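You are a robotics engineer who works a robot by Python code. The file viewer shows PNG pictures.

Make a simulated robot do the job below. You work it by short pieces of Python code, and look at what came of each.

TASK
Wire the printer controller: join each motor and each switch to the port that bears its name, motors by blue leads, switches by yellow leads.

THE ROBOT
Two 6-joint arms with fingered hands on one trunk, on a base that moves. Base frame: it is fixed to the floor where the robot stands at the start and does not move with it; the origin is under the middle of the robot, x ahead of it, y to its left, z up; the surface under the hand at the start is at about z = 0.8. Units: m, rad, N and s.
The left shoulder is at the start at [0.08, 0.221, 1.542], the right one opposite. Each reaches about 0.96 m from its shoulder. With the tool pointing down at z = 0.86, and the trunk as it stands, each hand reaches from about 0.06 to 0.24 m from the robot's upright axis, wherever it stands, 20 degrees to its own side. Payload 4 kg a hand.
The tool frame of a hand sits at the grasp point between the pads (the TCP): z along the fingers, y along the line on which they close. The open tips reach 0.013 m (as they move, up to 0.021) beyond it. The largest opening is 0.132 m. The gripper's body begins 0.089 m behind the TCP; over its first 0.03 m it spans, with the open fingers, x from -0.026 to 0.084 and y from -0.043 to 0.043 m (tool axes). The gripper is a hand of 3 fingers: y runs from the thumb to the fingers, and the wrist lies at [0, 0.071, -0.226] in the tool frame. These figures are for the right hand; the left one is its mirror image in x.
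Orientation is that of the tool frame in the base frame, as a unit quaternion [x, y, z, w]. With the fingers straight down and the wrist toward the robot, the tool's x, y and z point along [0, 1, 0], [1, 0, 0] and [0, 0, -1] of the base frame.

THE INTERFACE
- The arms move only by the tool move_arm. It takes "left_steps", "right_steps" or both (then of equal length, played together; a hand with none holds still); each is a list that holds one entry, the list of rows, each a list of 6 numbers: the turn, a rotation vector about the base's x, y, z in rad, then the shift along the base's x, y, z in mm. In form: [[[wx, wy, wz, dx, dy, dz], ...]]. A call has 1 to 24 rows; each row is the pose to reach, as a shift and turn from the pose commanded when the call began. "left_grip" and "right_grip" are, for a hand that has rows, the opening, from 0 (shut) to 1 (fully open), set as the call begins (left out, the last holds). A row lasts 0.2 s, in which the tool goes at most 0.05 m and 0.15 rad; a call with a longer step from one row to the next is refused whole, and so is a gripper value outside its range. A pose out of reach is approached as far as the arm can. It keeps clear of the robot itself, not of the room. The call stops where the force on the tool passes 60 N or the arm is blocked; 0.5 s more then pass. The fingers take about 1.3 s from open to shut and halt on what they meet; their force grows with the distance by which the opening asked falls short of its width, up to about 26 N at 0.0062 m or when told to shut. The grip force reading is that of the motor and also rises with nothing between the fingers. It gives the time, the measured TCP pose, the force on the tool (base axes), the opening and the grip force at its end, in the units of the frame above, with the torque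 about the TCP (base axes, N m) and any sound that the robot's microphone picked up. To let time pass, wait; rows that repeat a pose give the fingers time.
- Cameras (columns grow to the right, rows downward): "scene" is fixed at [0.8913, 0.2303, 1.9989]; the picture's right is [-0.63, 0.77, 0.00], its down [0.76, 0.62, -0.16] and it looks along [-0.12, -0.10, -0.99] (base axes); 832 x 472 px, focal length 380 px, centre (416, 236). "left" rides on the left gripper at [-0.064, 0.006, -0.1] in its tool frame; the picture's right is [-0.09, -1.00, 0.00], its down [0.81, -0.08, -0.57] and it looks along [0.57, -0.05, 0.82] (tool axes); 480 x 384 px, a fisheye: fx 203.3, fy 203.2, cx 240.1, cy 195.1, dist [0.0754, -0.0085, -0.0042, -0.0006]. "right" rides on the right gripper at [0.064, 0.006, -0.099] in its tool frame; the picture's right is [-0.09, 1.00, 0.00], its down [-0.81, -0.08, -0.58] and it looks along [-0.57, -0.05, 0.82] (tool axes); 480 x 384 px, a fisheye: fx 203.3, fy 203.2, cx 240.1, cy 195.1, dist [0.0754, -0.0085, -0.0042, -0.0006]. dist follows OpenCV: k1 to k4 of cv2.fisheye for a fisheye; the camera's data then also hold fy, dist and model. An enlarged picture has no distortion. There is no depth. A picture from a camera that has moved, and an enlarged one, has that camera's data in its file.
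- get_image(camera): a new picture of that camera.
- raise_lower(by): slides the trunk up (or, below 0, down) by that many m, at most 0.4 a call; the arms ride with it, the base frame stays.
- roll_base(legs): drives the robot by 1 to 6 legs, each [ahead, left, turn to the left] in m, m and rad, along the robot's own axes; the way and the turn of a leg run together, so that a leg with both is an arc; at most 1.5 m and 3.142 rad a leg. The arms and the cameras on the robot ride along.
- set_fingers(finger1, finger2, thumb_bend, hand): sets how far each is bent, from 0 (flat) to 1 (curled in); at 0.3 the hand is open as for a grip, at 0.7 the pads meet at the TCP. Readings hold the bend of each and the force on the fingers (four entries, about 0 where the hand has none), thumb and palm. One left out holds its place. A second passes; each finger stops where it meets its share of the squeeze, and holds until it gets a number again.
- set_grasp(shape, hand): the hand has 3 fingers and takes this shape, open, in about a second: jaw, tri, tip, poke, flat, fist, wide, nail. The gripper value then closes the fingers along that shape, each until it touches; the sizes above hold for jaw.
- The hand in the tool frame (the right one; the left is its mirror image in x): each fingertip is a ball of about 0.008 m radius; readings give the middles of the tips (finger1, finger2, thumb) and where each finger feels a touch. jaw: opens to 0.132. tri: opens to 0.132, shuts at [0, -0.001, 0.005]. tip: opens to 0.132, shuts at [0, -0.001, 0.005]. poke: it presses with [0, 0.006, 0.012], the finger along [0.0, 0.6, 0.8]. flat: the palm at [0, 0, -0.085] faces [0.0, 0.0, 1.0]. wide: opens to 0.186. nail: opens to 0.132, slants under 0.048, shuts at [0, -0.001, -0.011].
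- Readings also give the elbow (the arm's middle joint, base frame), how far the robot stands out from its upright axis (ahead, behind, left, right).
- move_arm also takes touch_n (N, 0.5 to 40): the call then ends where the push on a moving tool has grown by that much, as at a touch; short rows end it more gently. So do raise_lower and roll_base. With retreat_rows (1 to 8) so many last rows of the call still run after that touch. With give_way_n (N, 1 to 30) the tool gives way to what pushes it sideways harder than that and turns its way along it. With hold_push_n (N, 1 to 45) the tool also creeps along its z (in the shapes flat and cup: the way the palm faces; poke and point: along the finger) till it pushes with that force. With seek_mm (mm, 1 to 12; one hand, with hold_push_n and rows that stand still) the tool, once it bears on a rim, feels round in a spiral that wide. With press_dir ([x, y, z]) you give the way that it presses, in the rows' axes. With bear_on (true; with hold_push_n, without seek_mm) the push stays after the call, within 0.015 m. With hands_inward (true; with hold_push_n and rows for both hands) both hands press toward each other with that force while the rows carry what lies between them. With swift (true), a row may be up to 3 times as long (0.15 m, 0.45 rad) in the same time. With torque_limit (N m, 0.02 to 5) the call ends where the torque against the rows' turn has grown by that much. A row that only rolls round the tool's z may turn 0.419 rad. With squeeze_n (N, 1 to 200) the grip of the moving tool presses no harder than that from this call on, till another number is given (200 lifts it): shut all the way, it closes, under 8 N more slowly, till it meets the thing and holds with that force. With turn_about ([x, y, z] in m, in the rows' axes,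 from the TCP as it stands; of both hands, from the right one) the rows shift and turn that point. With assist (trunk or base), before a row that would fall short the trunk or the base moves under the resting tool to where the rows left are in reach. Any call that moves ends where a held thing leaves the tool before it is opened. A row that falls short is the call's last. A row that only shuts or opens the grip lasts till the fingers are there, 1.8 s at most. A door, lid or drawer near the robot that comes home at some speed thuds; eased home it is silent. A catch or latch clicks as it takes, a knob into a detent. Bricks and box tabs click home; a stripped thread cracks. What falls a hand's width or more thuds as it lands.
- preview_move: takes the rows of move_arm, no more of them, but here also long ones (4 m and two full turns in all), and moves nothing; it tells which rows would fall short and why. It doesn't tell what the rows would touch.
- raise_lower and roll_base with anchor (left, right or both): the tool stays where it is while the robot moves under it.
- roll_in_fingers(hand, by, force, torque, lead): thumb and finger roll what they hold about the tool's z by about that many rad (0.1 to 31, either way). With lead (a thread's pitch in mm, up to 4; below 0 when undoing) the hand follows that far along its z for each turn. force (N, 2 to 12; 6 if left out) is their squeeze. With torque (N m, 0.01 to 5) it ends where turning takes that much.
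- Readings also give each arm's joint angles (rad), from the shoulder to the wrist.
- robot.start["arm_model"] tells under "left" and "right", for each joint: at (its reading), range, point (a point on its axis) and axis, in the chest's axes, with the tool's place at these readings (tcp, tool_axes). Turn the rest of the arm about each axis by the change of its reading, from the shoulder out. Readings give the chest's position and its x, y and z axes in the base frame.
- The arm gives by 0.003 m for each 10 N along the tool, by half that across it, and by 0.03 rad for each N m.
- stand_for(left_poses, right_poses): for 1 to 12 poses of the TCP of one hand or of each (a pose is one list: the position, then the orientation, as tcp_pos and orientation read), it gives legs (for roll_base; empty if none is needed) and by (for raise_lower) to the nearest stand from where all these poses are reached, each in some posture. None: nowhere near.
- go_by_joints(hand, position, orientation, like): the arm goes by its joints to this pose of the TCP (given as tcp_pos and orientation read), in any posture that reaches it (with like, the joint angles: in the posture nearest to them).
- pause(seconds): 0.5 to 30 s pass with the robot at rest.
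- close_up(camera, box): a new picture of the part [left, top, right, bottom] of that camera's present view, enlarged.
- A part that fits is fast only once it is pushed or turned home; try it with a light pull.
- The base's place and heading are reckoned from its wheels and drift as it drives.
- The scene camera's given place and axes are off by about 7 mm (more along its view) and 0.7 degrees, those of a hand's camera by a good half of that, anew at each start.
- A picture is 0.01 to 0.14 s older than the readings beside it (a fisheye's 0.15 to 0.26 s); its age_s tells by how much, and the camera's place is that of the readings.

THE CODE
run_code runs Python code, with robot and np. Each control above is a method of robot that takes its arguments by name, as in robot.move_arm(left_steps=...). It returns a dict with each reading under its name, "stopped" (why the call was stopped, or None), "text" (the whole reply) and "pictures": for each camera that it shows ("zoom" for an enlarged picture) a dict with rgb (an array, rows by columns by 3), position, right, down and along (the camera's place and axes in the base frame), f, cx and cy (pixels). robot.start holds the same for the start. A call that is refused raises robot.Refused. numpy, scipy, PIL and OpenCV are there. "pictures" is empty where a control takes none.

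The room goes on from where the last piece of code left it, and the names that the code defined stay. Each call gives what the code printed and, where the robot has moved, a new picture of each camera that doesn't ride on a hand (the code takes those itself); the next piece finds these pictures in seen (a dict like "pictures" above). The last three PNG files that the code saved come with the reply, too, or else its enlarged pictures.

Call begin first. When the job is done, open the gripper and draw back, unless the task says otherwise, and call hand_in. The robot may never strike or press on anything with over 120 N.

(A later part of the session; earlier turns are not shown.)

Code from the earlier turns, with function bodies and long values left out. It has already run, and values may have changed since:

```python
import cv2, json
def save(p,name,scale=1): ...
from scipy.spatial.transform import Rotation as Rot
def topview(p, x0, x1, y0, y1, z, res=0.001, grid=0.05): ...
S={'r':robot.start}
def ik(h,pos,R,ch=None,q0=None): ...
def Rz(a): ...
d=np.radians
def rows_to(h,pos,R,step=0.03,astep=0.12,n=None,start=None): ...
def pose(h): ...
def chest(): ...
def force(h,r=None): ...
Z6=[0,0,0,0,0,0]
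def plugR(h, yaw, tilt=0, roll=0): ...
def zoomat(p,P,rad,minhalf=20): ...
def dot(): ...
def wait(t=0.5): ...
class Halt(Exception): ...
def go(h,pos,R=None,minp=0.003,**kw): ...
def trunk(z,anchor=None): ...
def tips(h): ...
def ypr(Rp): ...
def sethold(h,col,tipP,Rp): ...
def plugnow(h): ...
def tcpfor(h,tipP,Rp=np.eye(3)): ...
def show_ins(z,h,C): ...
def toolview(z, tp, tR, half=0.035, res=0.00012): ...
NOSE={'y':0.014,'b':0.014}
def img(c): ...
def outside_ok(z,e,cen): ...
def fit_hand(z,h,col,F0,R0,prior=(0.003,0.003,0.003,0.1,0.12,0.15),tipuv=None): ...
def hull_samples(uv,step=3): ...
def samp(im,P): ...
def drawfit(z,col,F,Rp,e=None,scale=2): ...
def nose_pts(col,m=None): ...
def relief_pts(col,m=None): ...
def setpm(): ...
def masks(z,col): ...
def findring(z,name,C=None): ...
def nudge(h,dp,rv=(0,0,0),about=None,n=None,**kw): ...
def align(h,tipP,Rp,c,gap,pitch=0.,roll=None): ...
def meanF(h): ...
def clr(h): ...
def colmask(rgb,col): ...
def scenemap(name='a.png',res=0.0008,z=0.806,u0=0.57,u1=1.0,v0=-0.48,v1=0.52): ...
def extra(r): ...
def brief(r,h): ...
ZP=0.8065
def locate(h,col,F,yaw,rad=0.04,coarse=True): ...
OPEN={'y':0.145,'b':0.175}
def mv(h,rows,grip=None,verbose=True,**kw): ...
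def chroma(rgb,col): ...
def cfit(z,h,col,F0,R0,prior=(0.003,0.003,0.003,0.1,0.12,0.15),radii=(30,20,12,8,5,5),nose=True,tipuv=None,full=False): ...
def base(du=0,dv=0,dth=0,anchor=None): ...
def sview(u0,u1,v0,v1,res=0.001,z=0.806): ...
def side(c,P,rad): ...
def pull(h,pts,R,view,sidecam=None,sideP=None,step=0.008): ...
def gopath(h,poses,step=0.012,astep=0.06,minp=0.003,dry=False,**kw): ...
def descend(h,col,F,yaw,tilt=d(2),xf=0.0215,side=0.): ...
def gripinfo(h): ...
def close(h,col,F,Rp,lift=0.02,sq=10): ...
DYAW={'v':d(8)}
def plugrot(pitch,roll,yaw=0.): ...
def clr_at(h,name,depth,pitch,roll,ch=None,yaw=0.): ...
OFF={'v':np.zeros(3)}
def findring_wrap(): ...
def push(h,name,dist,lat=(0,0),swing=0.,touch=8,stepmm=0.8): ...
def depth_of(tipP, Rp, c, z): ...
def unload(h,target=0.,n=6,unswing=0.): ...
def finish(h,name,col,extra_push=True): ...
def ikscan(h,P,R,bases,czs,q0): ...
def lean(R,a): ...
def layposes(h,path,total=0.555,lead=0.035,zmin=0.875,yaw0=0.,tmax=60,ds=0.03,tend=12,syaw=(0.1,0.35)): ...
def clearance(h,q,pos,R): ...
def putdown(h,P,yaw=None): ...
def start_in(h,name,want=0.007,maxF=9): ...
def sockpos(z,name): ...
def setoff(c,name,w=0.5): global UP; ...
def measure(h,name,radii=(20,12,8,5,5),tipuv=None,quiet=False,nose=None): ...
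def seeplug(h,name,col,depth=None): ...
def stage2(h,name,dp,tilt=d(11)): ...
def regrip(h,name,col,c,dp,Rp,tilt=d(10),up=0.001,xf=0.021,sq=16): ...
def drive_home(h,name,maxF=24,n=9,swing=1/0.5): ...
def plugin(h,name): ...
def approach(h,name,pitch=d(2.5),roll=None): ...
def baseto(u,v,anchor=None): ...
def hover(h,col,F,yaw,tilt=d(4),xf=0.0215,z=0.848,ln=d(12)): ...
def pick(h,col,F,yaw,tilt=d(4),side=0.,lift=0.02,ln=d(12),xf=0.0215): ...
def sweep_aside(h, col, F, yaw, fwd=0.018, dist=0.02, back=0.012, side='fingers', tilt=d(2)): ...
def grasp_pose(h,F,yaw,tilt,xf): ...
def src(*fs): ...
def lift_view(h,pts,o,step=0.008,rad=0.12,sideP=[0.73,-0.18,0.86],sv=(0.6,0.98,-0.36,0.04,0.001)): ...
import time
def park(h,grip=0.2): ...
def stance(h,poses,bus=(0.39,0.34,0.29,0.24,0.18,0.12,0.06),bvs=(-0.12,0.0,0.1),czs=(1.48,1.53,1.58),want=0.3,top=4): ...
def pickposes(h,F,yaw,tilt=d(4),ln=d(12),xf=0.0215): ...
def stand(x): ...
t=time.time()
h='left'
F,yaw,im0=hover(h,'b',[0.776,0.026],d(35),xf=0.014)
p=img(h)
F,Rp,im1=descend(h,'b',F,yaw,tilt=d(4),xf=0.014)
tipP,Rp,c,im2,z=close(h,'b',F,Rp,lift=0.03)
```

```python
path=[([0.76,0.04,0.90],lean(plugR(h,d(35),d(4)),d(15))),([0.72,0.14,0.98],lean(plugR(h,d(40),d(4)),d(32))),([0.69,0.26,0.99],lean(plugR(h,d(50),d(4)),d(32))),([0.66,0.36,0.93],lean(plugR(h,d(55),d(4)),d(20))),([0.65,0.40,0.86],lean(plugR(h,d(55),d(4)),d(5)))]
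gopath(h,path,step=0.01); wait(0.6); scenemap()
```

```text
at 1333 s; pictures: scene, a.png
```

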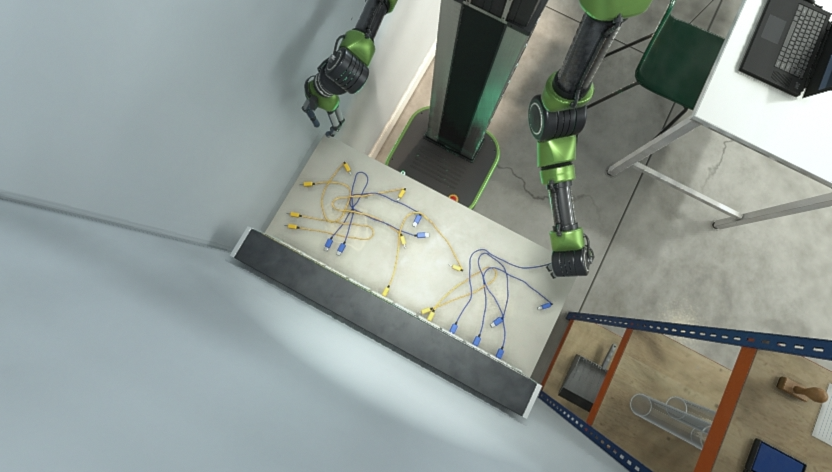

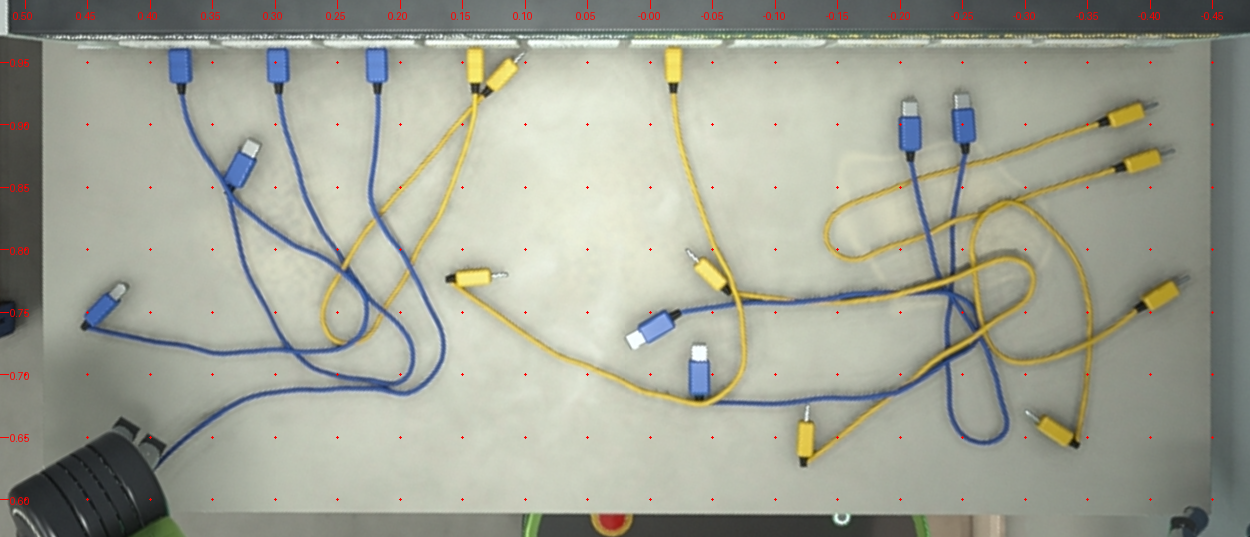

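```python
tipP,Rp,c,im,z=measure(h,None)
F,Rp,im=putdown(h,[0.665,0.405],d(75)); save(im,'a.png')
FREE={'B4':(F.copy()-OFF['v']*[1,1,0],ypr(Rp))}
x=stance('left',pickposes('left',[0.778,0.125],d(-90))); x=stance('right',pickposes('right',[0.778,0.125],d(-90)))
```

```text
front-tcp [ 9.2 11.7 -9. ] ypr [56.   1.1 -2.4] res 0.60 n 180
left pos [0.6599 0.39   0.8167] F [0.  0.7 0.5] w 0.0140 g 10.5 stop=stopped in row 14 (left hand): the force on the tool changed 
  plug [0.6658 0.3948 0.805 ] [80.5 -5.8  8.5] res 0.76 n 81
0.30 @ 0.29 0.10 1.58 | 0.39 @ 0.34 0.10 1.58 | 0.50 @ 0.39 0.10 1.58 | 0.33 @ 0.34 0.10 1.53
0.22 @ 0.39 0.10 1.58 | 0.09 @ 0.34 0.10 1.53 | 0.06 @ 0.39 0.10 1.53 | 0.06 @ 0.34 0.00 1.48
at 1341 s; pictures: scene, a.png
```

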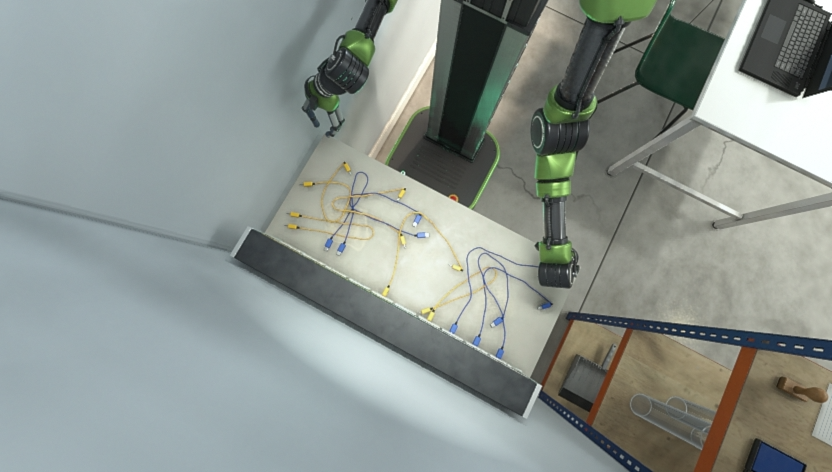

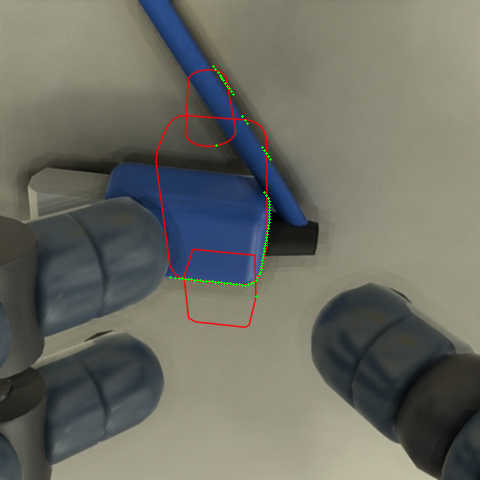

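```python
p0,R0=pose(h); go(h,p0+[0,0,0.04],R0,step=0.01)
go(h,[0.66,0.28,0.97],plugR(h,d(10),d(20)),step=0.04,astep=0.14); wait(0.5)
stand((0.34,0.10,1.58)); wait(0.5); scenemap()
```

```text
base [0.3468 0.1013 1.578 ]
at 1349 s; pictures: scene, a.png
```

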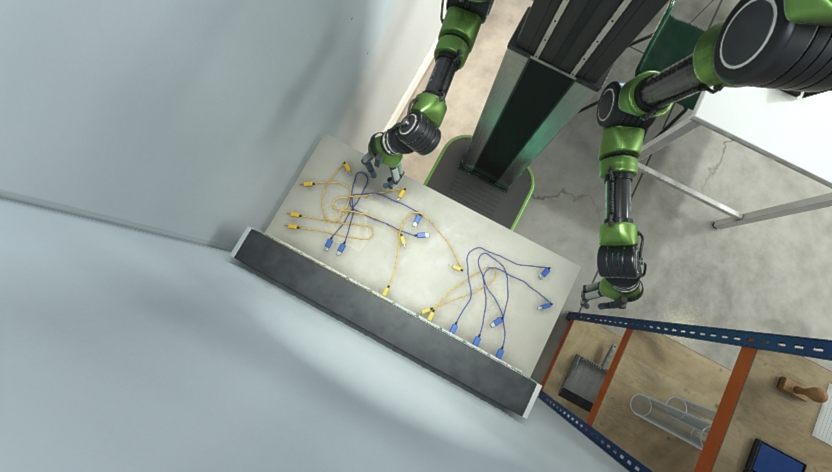

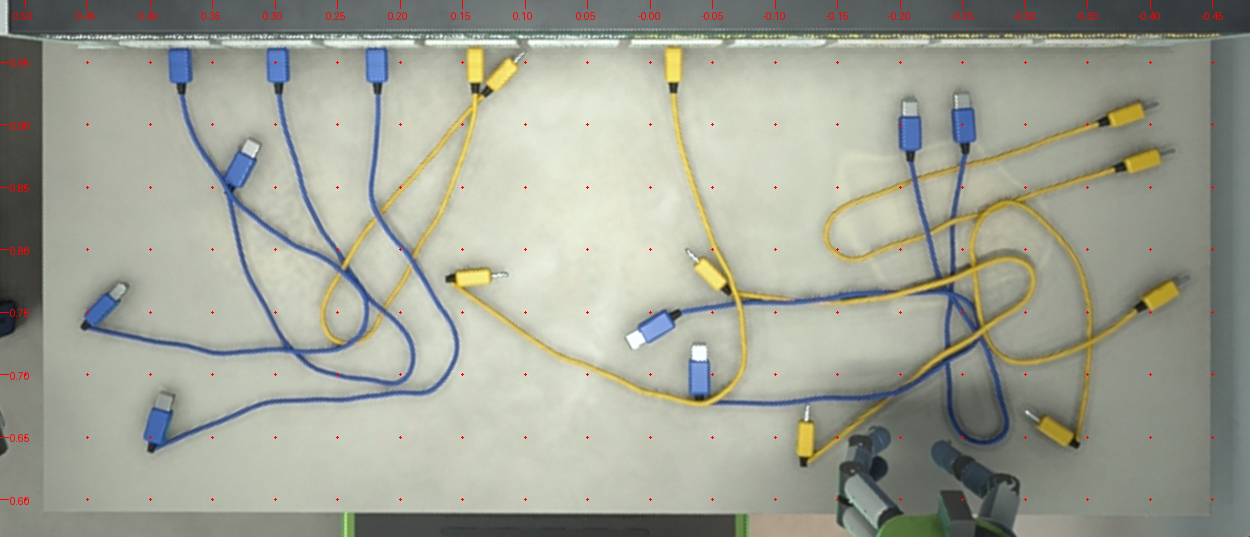

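```python
go(h,[0.76,0.20,0.92],lean(plugR(h,d(-50),d(4)),d(12)),step=0.045,astep=0.14)
F,yaw,im0=hover(h,'y',[0.778,0.128],d(-88),xf=0.019,ln=d(6))
p=img(h); z=zoomat(p,F+[0,0.01,0],0.06); save(np.hstack([im0,z['rgb']]),'a.png')
```

```text
plug [0.7874 0.1177 0.8064] [-86.6  -0.5   0.3] res 0.45 n 218
at 1355 s; pictures: scene, a.png
```

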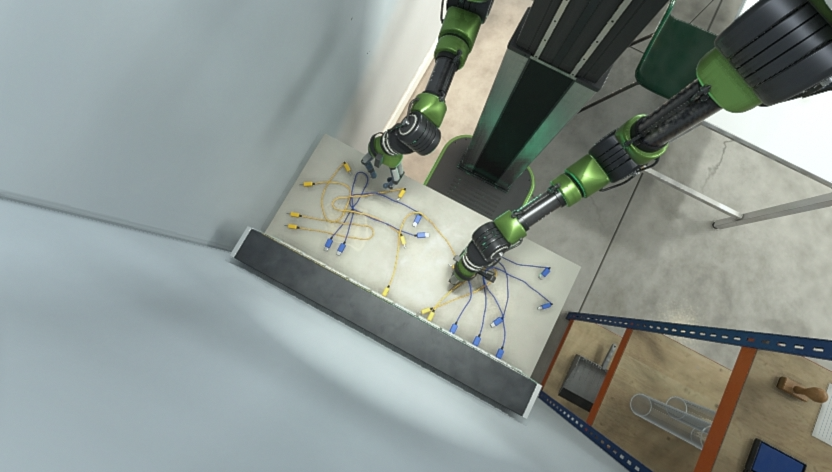

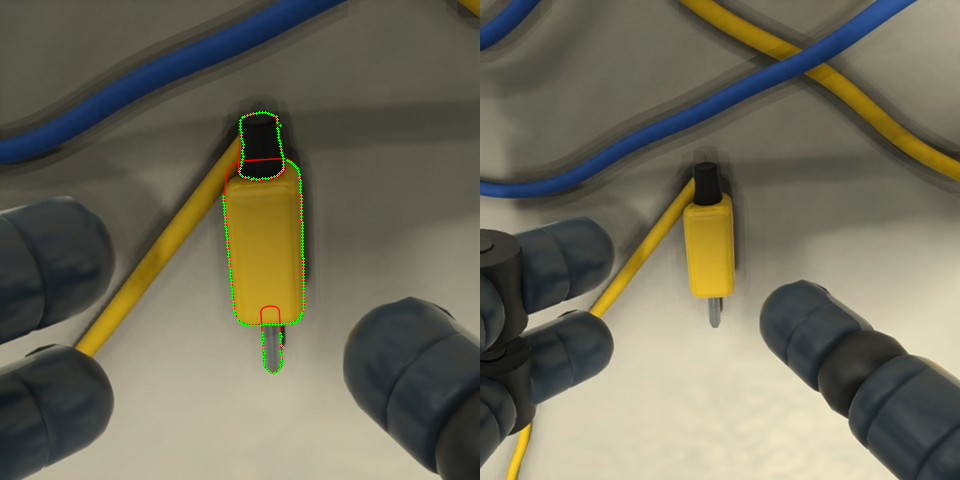

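```python
sweep_aside(h,'y',F,yaw,fwd=0.038,dist=0.022,back=0.028); wait(0.6)
p=img(h); z=zoomat(p,F+[0,0.01,0],0.07); a=topview(z,0.72,0.83,0.07,0.19,0.806,0.00025); save(np.hstack([cv2.resize(z['rgb'],(a.shape[0],a.shape[0])),a]),'a.png')
```

```text
left pos [0.811  0.1043 0.8159] F [0.6 0.3 0.1] w 0.0656 g 0.0 stop=stopped in row 14 (left hand): the force on the tool changed 
  tip heights [0.8115 0.8123 0.8105]
at 1368 s; pictures: scene, a.png
```

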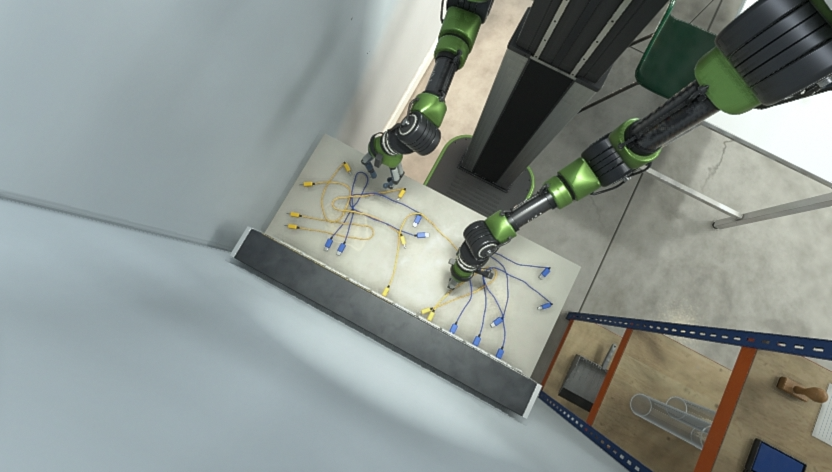

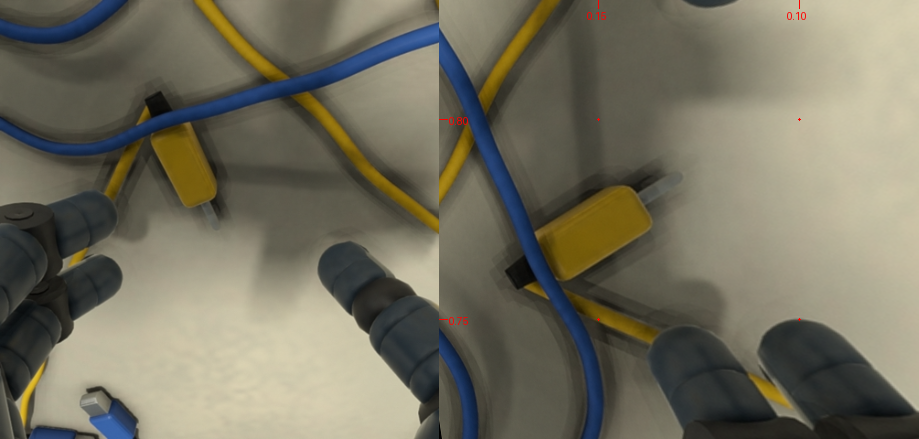

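```python
F0=np.array([0.779,0.140])-OFF['v'][:2]
stance('right',pickposes('right',F0,d(-60),xf=0.012,ln=d(8)),bus=(0.39,0.34,0.29),bvs=(0.1,0.125),czs=(1.53,1.555,1.58))
Fb=F0-Rz(d(-60))[:2,0]*0.024
stance('left',pickposes('left',Fb,d(120),xf=0.012,ln=d(8)),bus=(0.39,0.34,0.29,0.24),bvs=(0.1,0,-0.1),czs=(1.53,1.555,1.58)); print(S['r']['left_joint angles']); dot()
```

```text
0.12 @ 0.39 0.10 1.58 | 0.10 @ 0.39 0.12 1.58 | 0.09 @ 0.34 0.10 1.55 | 0.08 @ 0.29 0.10 1.53
0.12 @ 0.39 0.10 1.55 | 0.11 @ 0.39 0.10 1.58 | 0.09 @ 0.34 0.10 1.55 | 0.09 @ 0.34 0.10 1.53
[-0.534, -0.017, 0.0, 1.278, -0.515, -0.74, -2.217]
at 1368 s; pictures: dot.png
```

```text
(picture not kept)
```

```python
F0=np.array([0.779,0.140,ZP]); yaw=d(-60)
P,R=grasp_pose(h,F0,yaw,d(4),0.007); go(h,[P[0],P[1],0.845],R,step=0.008,grip=OPEN['y']+0.08); wait(0.6)
F,Rp,im0=locate(h,'y',F0,yaw); yaw=np.radians(ypr(Rp)[0])
_d=DYAW['v']; DYAW['v']=0.0
try: F,Rp,im1=descend(h,'y',F,yaw,tilt=d(3),xf=0.008,side=-0.001)
finally: DYAW['v']=_d
save(np.hstack([im0,im1]),'a.png')
```

```text
plug [0.7797 0.1402 0.8061] [-58.1  -1.7   2.4] res 0.28 n 177
  plug [0.7796 0.1398 0.8059] [-58.2  -2.4  -0.1] res 0.36 n 183
left pos [0.776  0.1474 0.8169] F [-0.3 -0.5  2.8] w 0.0198 g 0.1 stop=stopped in row 14 (left hand): the force on the tool changed 
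  tip heights [0.8112 0.8131 0.8119] ff [0.0, 0.0, 0.1, 0.0, 0.0, 0.0] F [-0.4 -0.   4.2]
  plug [0.779  0.1406 0.8053] [-57.8  -6.9  -0.2] res 0.26 n 174
  plug front in tool [ 6.8  0.7 11.6] tips y [ 0.0181  0.0169 -0.0176]
at 1377 s; pictures: scene, a.png
```

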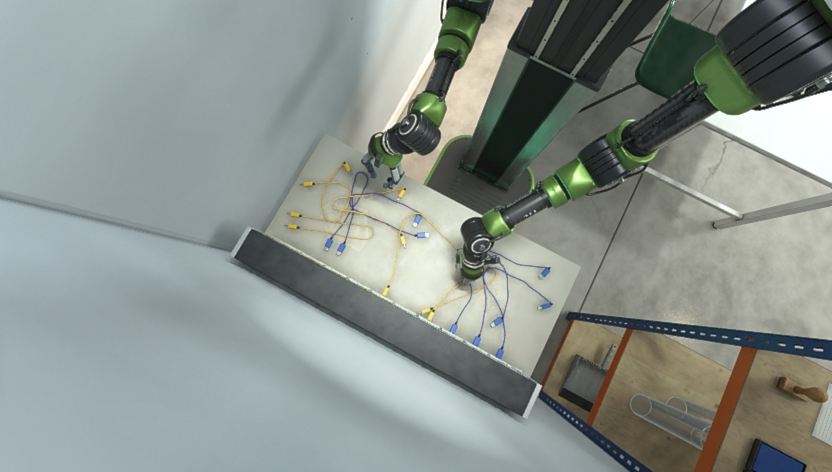

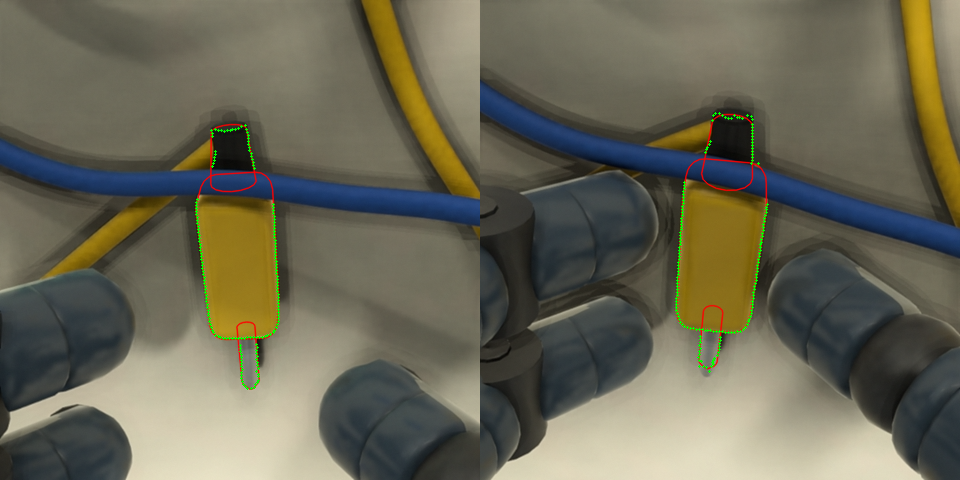

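```python
nudge(h,[0,0,0.0008],n=1)
mv(h,[Z6],grip=0,squeeze_n=10,verbose=False); sethold(h,'y',F+Rp[:,0]*NOSE['y'],Rp)
nudge(h,[0.012,-0.03,0.003],touch_n=5); nudge(h,[0.005,-0.015,0.025]); wait(0.6)
tipP,Rp,c,im,z=measure(h,None,radii=(30,20,12,8,5,5)); gripinfo(h); save(im,'a.png')
```

```text
front-tcp [ -1.4  -7.  -10.7] ypr [-71.3  -4.7   6.5] res 0.45 n 188
  w 0.0092 ff [3.6 3.  5.1] tips in plug frame [[-14.9, -11.4, 5.9], [8.3, -2.4, 9.5], [-9.5, 14.2, 4.5]]
at 1384 s; pictures: scene, a.png
```

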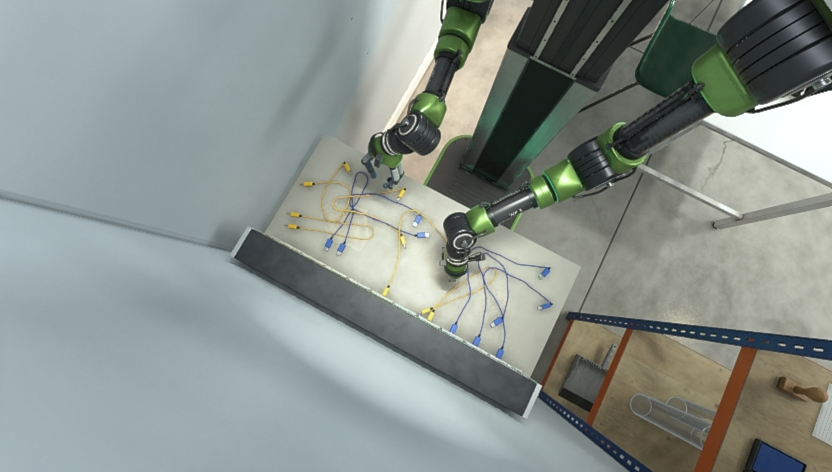

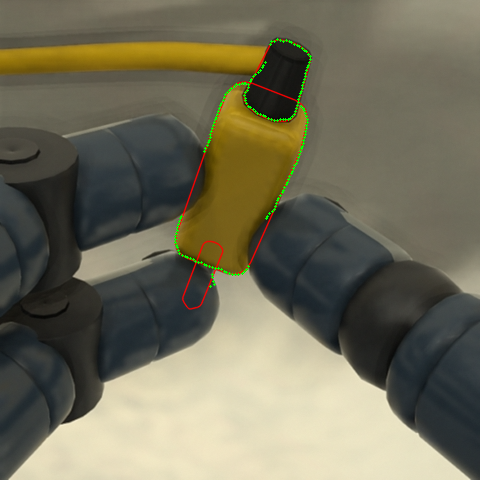

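```python
tipP,Rp=plugnow(h); Pt,R=tcpfor(h,[0.845,0.08,0.835],plugrot(d(-3),d(5),d(10)))
go(h,Pt,R,step=0.008,astep=0.1)
mv(h,[[0,0,0,0,0,-1.5*k] for k in range(1,24)],touch_n=2.5,verbose=False)
mv(h,[Z6],grip=OPEN['y']+0.05,verbose=False); p0,R0=pose(h); go(h,p0+[0,0,0.03],R0,step=0.007); wait(0.6)
p=img(h); z=zoomat(p,[0.82,0.075,0.806],0.07); a=topview(z,0.76,0.88,0.02,0.14,0.806,0.00025); save(np.hstack([z['rgb'],a]),'a.png')
```

```text
['left hand out of reach, approached as far as the arm can: row 15 (row 15: the arm is stretched; short by 0.003 m and 0.0 rad)']
CHECK FAIL left [0.8238 0.0813 0.857 ] clear [0.0835 0.0187 0.4677] margin 0.0 q [-0.61  0.78  0.    0.03 -0.36 -1.41 -0.33]
Traceback (most recent call last):
  File "code157", line 4, in <module>
    mv(h,[Z6],grip=OPEN['y']+0.05,verbose=False); p0,R0=pose(h); go(h,p0+[0,0,0.03],R0,step=0.007); wait(0.6)
                                                                 ~~^^^^^^^^^^^^^^^^^^^^^^^^^^^^^^^
  File "code27", line 35, in go
    if not check(h,pos,R,minp=minp): raise Halt('check')
                                     ^^^^^^^^^^^^^^^^^^^
Halt: check
at 1392 s; pictures: scene
```

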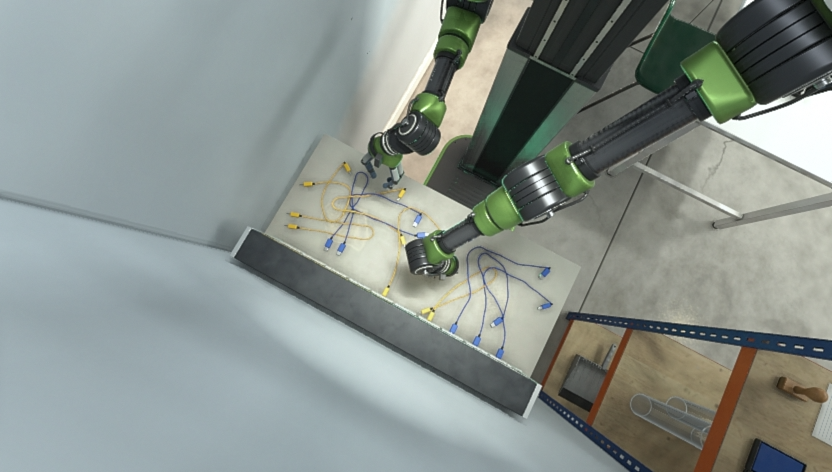

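```python
nudge(h,[0,0,0.03]); trunk(1.53,anchor='left'); wait(0.6); print(S['r']['left_joint angles'],pose(h)[0],pose('right')[0])
p=img(h); z=zoomat(p,[0.82,0.075,0.806],0.07); a=topview(z,0.76,0.88,0.02,0.14,0.806,0.00025); save(np.hstack([z['rgb'],a]),'a.png')
```

```text
[-0.614, 0.365, 0.0, 0.997, -0.375, -1.874, -0.52] [0.8243 0.0823 0.8567] [ 0.6828 -0.1745  0.947 ]
at 1396 s; pictures: scene, a.png
```

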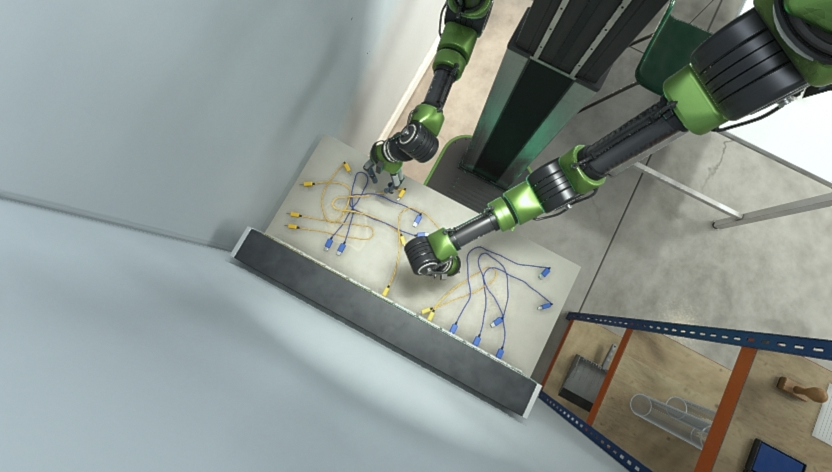

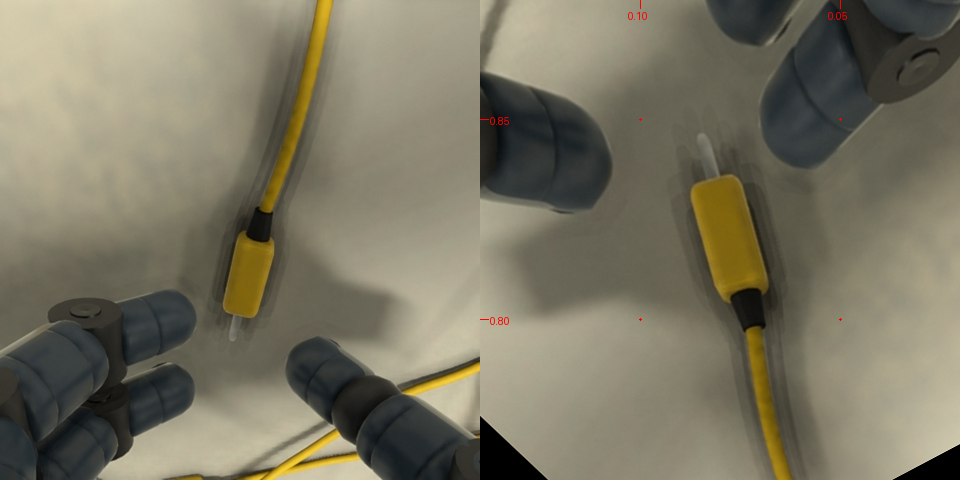

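```python
trunk(1.545)
F0=np.array([0.833,0.081,ZP]); yaw=d(14)
P,R=grasp_pose(h,F0,yaw,d(4),0.0215); go(h,[P[0],P[1],0.845],R,step=0.008,grip=OPEN['y']+0.08); wait(0.6)
F,Rp,im0=locate(h,'y',F0,yaw); yaw=np.radians(ypr(Rp)[0])
F,Rp,im1=descend(h,'y',F,yaw,tilt=d(4))
if tips(h)[:,2].min()>0.8125: save(im1,'a.png'); raise Halt('stopped high')
tipP,Rp,c,im2,z=close(h,'y',F,Rp,lift=0.02)
save(np.hstack([im1,im2]),'a.png')
stance(h,[([0.78,0.07,1.05],plugR(h,0,d(45))),([0.72,0.10,1.16],plugR(h,0,d(55))),([0.63,0.10,1.06],plugR(h,d(10),d(48))),([0.63,0.18,0.95],lean(plugR(h,d(40),d(4)),d(25))),([0.64,0.26,0.815],plugR(h,d(60),d(4)))],bus=(0.29,0.24,0.18,0.12),bvs=(0.1,0,-0.1),czs=(1.53,1.58),want=0.25)
```

```text
CHECK FAIL left [0.8122 0.0753 0.845 ] clear [0.0962 0.0318 0.4096] margin 0.16 q [-0.67  0.37  0.    0.91 -0.5  -1.73 -0.72]
Traceback (most recent call last):
  File "code159", line 3, in <module>
    P,R=grasp_pose(h,F0,yaw,d(4),0.0215); go(h,[P[0],P[1],0.845],R,step=0.008,grip=OPEN['y']+0.08); wait(0.6)
                                          ~~^^^^^^^^^^^^^^^^^^^^^^^^^^^^^^^^^^^^^^^^^^^^^^^^^^^^^^
  File "code27", line 35, in go
    if not check(h,pos,R,minp=minp): raise Halt('check')
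                                     ^^^^^^^^^^^^^^^^^^^
Halt: check
at 1396 s; pictures: scene
```

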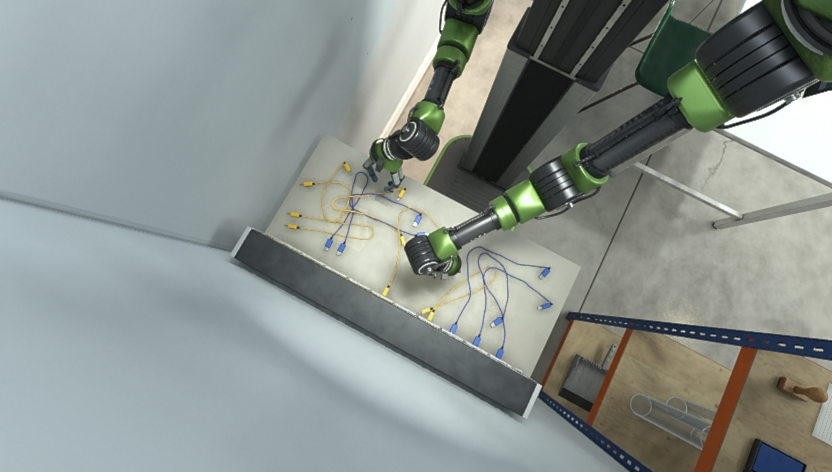

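```python
def check(h,pos,R,n=6,minp=0.003,loud=True):
    p0,R0=pose(h); q=np.array(S['r'][h+'_joint angles']); ok=True; worst=[9,9,9]; mm=9
    m0=ik(h,p0,R0,q0=q)[2]
    for row in rows_to(h,pos,R,n=n):
        pp=p0+np.array(row[3:])/1000; RR=Rot.from_rotvec(row[:3]).as_matrix()@R0
        q,e,m=ik(h,pp,RR,q0=q); c=clearance(h,q,pp,RR); worst=np.minimum(worst,c); mm=min(mm,m)
        if e>0.001: ok=False
    c0=clearance(h,np.array(S['r'][h+'_joint angles']),p0,R0)
    if worst[0]<min(minp,c0[0]-0.0005) or worst[2]<0.0 or mm<min(0.165,m0-0.003): ok=False
    if not ok and loud: print('CHECK FAIL',h,pos,'clear',worst,'margin',round(mm,2),'q',q.round(2))
    return ok
base(-0.04,-0.08,anchor='left')
go(h,[P[0],P[1],0.845],R,step=0.008,grip=OPEN['y']+0.08); wait(0.6)
F,Rp,im0=locate(h,'y',F0,yaw); yaw=np.radians(ypr(Rp)[0])
F,Rp,im1=descend(h,'y',F,yaw,tilt=d(4))
if tips(h)[:,2].min()>0.8125: save(im1,'a.png'); raise Halt('stopped high')
tipP,Rp,c,im2,z=close(h,'y',F,Rp,lift=0.02)
save(np.hstack([im1,im2]),'a.png')
stance(h,[([0.78,0.07,1.05],plugR(h,0,d(45))),([0.72,0.10,1.16],plugR(h,0,d(55))),([0.63,0.10,1.06],plugR(h,d(10),d(48))),([0.63,0.18,0.95],lean(plugR(h,d(40),d(4)),d(25))),([0.64,0.26,0.815],plugR(h,d(60),d(4)))],bus=(0.29,0.24,0.18,0.12),bvs=(0.1,0,-0.1),czs=(1.53,1.58),want=0.25)
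```

```text
base [0.3046 0.0201 1.5418]  
  plug [0.8321 0.0791 0.8065] [15.5 -0.2  1.8] res 0.17 n 216
  plug [0.8327 0.0793 0.8063] [15.5 -0.9 -0.2] res 0.54 n 228
left pos [0.8148 0.0745 0.8149] F [0.3 1.3 1.3] w 0.0190 g 0.1 stop=stopped in row 14 (left hand): the force on the tool changed 
  tip heights [0.8104 0.8119 0.8112] ff [0.0, 0.1, 0.0, 0.1, 1.9, 0.1] F [0.  0.7 1.9]
  plug [0.8329 0.0808 0.8065] [15.5 -0.2  2.4] res 0.34 n 223
  plug front in tool [19.9 -3.7 10.7] tips y [ 0.0177  0.0172 -0.0195]
front-tcp [19.7  4.7 -9.4] ypr [16.5 -0.1  2.7] res 0.43 n 141
  w 0.0084 ff [3.2 3.6 6.9] tips in plug frame [[-33.9, -10.2, 3.6], [-9.4, -10.7, 6.7], [-17.4, 14.4, 4.3]]
0.31 @ 0.24 -0.10 1.58 | 0.41 @ 0.18 -0.10 1.58 | 0.29 @ 0.12 -0.10 1.53
at 1412 s; pictures: scene, a.png
```

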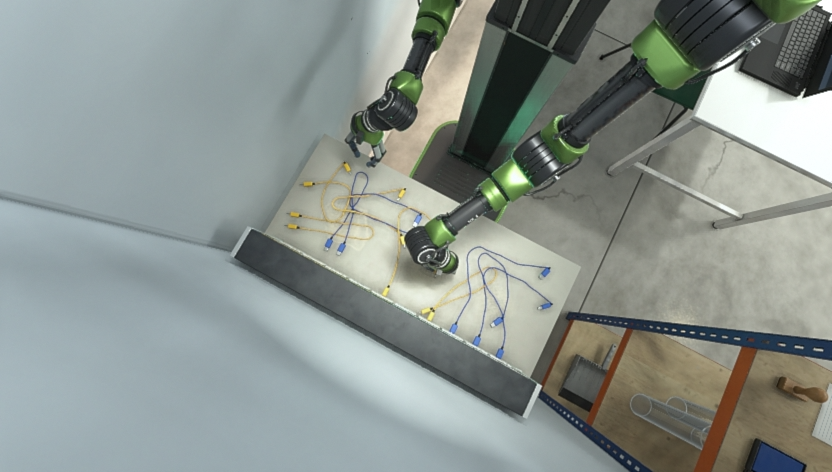

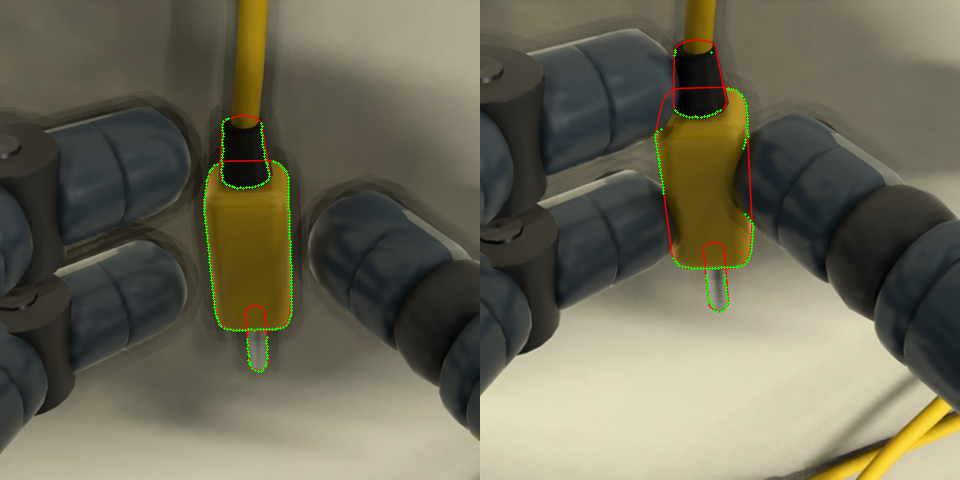

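```python
go(h,[0.81,0.07,0.92],plugR(h,d(5),d(27)),step=0.008)
trunk(1.58); base(-0.10,-0.12,anchor='left')
gopath(h,[([0.79,0.07,1.05],plugR(h,0,d(45))),([0.75,0.10,1.17],plugR(h,0,d(55)))],step=0.01); wait(0.8)
a=sview(0.6,0.98,-0.15,0.3,0.0009); b=side('right',[0.80,0.0,0.92],0.2); save(np.hstack([a,cv2.resize(b,(a.shape[0],a.shape[0]))]),'a.png',1.3); print(force(h))
```

```text
base [ 0.1999 -0.0997  1.5793]  
[-1.1582  0.3295 -0.6   ]
at 1426 s; pictures: scene, a.png
```

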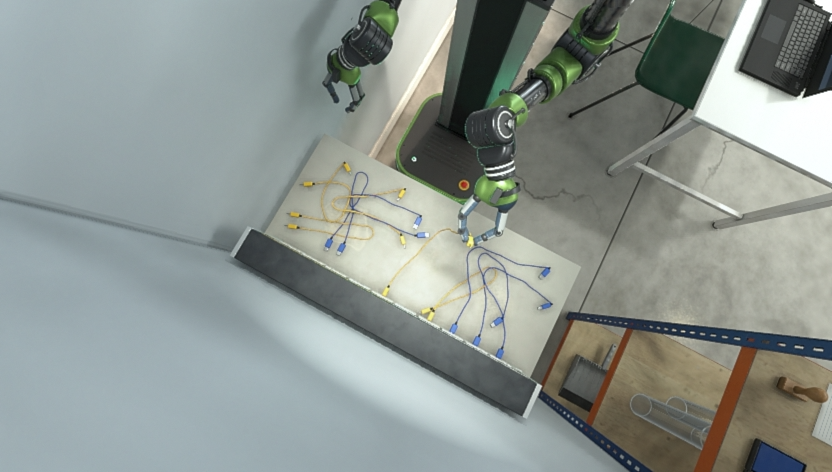

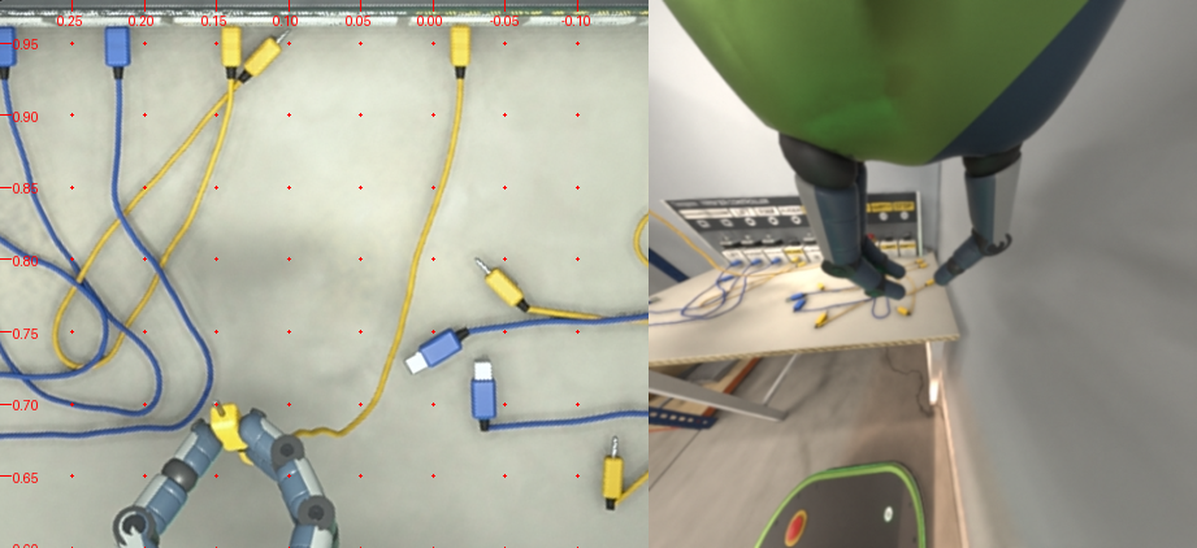

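```python
gopath(h,[([0.73,0.20,1.12],lean(plugR(h,d(20),d(4)),d(46))),([0.68,0.23,1.0],lean(plugR(h,d(40),d(4)),d(32))),([0.65,0.25,0.88],lean(plugR(h,d(55),d(4)),d(12)))],step=0.01); wait(0.8)
tipP,Rp,c,im,z=measure(h,None,radii=(30,20,12,8,5,5)); gripinfo(h)
a=sview(0.58,0.98,-0.15,0.35,0.0009); save(np.hstack([a,cv2.resize(im,(a.shape[0],a.shape[0]))]),'a.png',1.3); print(force(h))
```

```text
front-tcp [11.9 16.5 -6.7] ypr [66.3  6.5 -8.8] res 0.36 n 125
  w 0.0079 ff [3.9 3.2 6.7] tips in plug frame [[-33.5, -7.2, 4.7], [-8.5, -9.5, 6.0], [-16.0, 15.8, 4.9]]
[-0.0193 -0.0981 -0.8   ]
at 1436 s; pictures: scene, a.png
```

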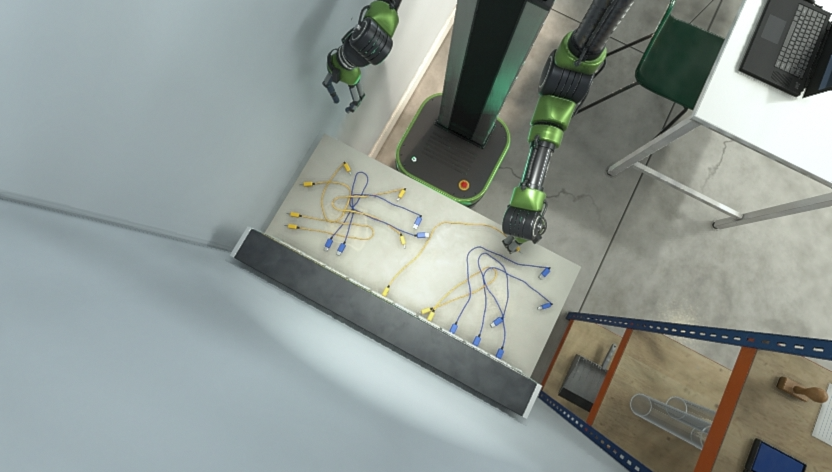

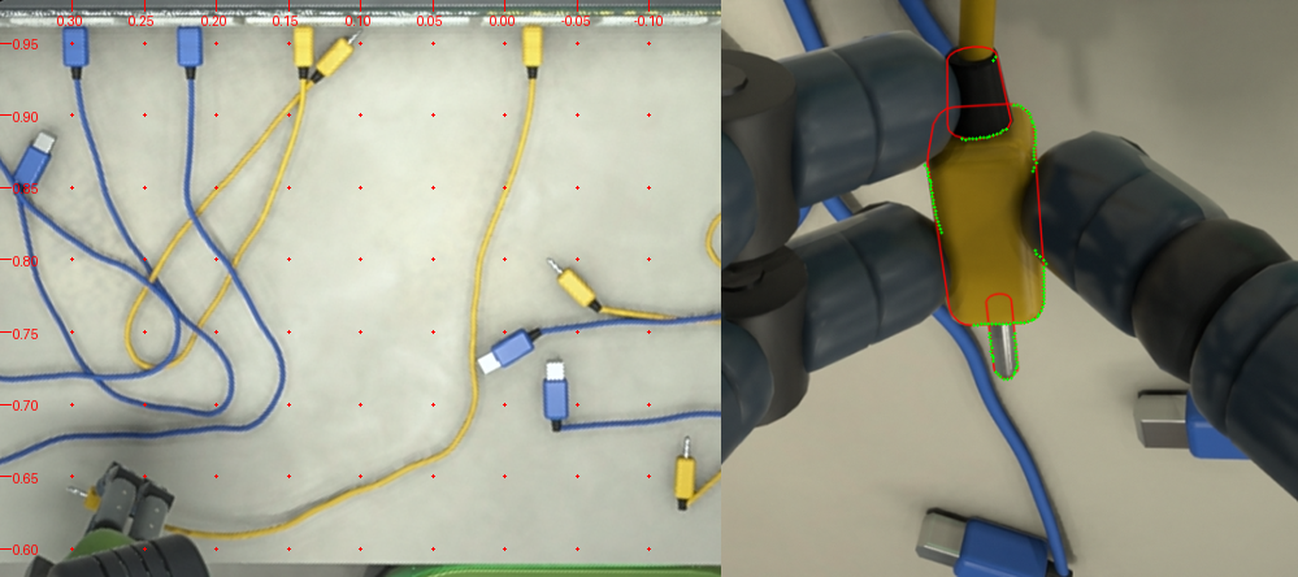

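```python
F,Rp,im=putdown(h,[0.645,0.285],d(75)); FREE['Y1']=(F.copy()-OFF['v']*[1,1,0],ypr(Rp))
p0,R0=pose(h); go(h,p0+[0,0,0.04],R0,step=0.012)
go(h,[0.56,0.16,0.98],plugR(h,d(10),d(20)),step=0.04,astep=0.14); wait(0.5)
A=scenemap(None); save(np.hstack([A,cv2.resize(im,(A.shape[0],A.shape[0]))]),'a.png',0.9)
stance('left',pickposes('left',[0.73,0.006],d(120)),bus=(0.34,0.29,0.24,0.18),bvs=(0.0,-0.12),czs=(1.53,1.58))
stance('left',pickposes('left',[0.716,-0.035],d(0)),bus=(0.34,0.29,0.24,0.18),bvs=(0.0,-0.12),czs=(1.53,1.58))
stance('right',pickposes('right',[0.73,0.006],d(120)),bus=(0.34,0.29,0.24,0.18),bvs=(0.0,-0.12,0.1),czs=(1.53,1.58))
```

```text
left pos [0.6387 0.2651 0.8151] F [-0.4 -0.5  0.2] w 0.0080 g 8.5 stop=stopped in row 14 (left hand): the force on the tool changed 
  plug [0.6376 0.291  0.8063] [93.6 -0.9  1.4] res 0.41 n 183
0.34 @ 0.34 0.00 1.58
0.50 @ 0.20 -0.10 1.58 | 0.40 @ 0.18 -0.12 1.58 | 0.51 @ 0.24 -0.12 1.58 | 0.45 @ 0.18 -0.12 1.53
0.32 @ 0.18 0.10 1.58
at 1449 s; pictures: scene, a.png
```

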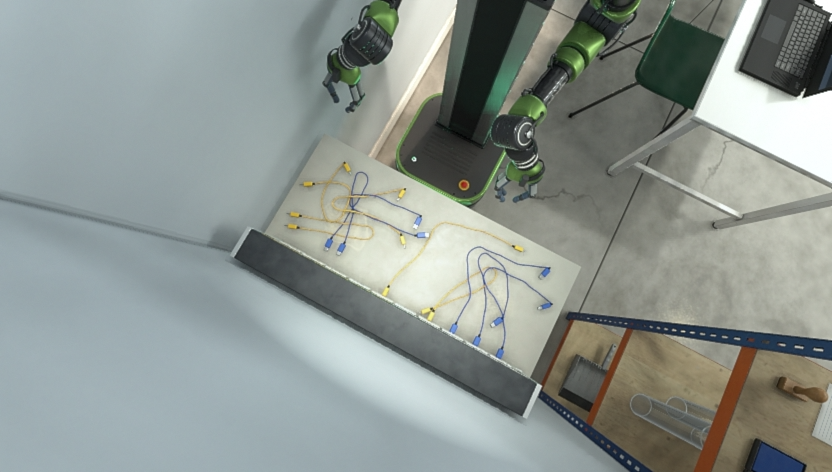

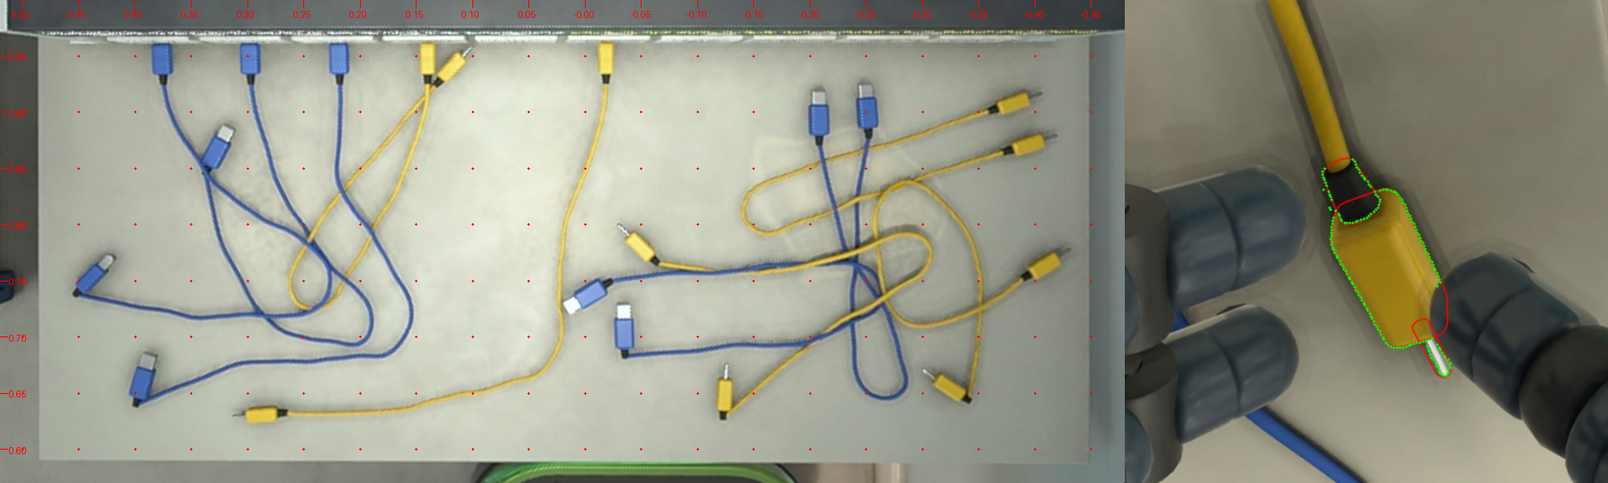

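```python
stand((0.34,0.0,1.58))
gopath(h,[([0.74,0.18,0.92],lean(plugR(h,d(45),d(4)),d(22))),([0.74,0.10,0.90],lean(plugR(h,d(90),d(4)),d(24)))],step=0.04,astep=0.13,grip=0.28)
F,yaw,im0=hover(h,'b',[0.731,0.006],d(120),xf=0.015)
p=img(h); z=zoomat(p,F+[0,-0.01,0],0.06); save(np.hstack([im0,z['rgb']]),'a.png')
```

```text
base [ 0.3434 -0.0026  1.5792]  
  plug [ 0.7358 -0.0046  0.8059] [120.1  -2.4  -0.2] res 0.44 n 244
at 1458 s; pictures: scene, a.png
```

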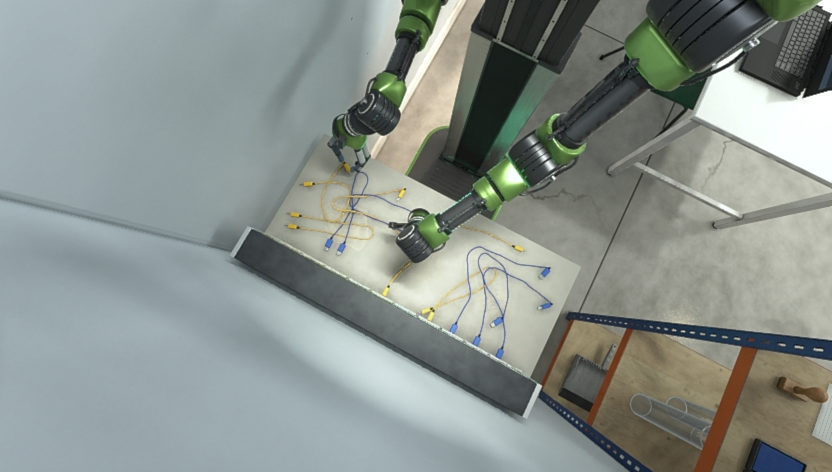

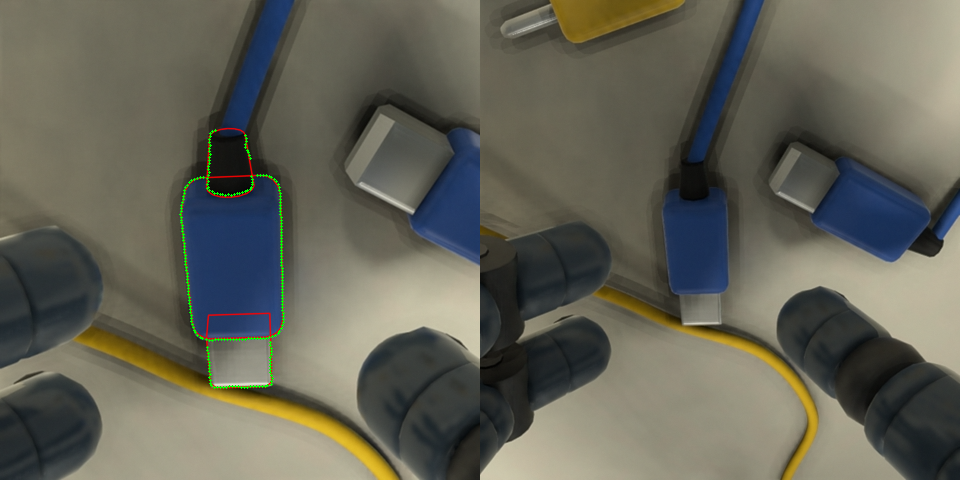

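```python
F,Rp,im1=descend(h,'b',F,yaw,tilt=d(4),xf=0.015,side=0.001)
if tips(h)[:,2].min()>0.813: save(im1,'a.png'); raise Halt('stopped high')
tipP,Rp,c,im2,z=close(h,'b',F,Rp,lift=0.03)
save(np.hstack([im1,im2]),'a.png')
```

```text
plug [ 0.737  -0.0029  0.806 ] [120.1  -2.    0.2] res 0.46 n 261
left pos [ 0.7457 -0.0149  0.8162] F [-0.8 -0.   3.3] w 0.0221 g 0.1 stop=stopped in row 14 (left hand): the force on the tool changed 
  tip heights [0.8086 0.8114 0.8105] ff [0.3, 0.1, 0.2, 0.0, 3.3, 0.1] F [-0.6  0.   4.1]
  plug [ 0.7372 -0.0036  0.806 ] [121.5  -2.    0. ] res 0.48 n 256
  plug front in tool [14.5 -3.   9.5] tips y [ 0.0193  0.0197 -0.0196]
front-tcp [ -5.7  11.8 -10.4] ypr [114.2  -1.5   1.5] res 0.51 n 215
  w 0.0131 ff [4.7 4.4 9.2] tips in plug frame [[-25.4, -14.7, 5.1], [-2.0, -13.3, 6.6], [-12.3, 16.1, 5.5]]
at 1468 s; pictures: scene, a.png
```

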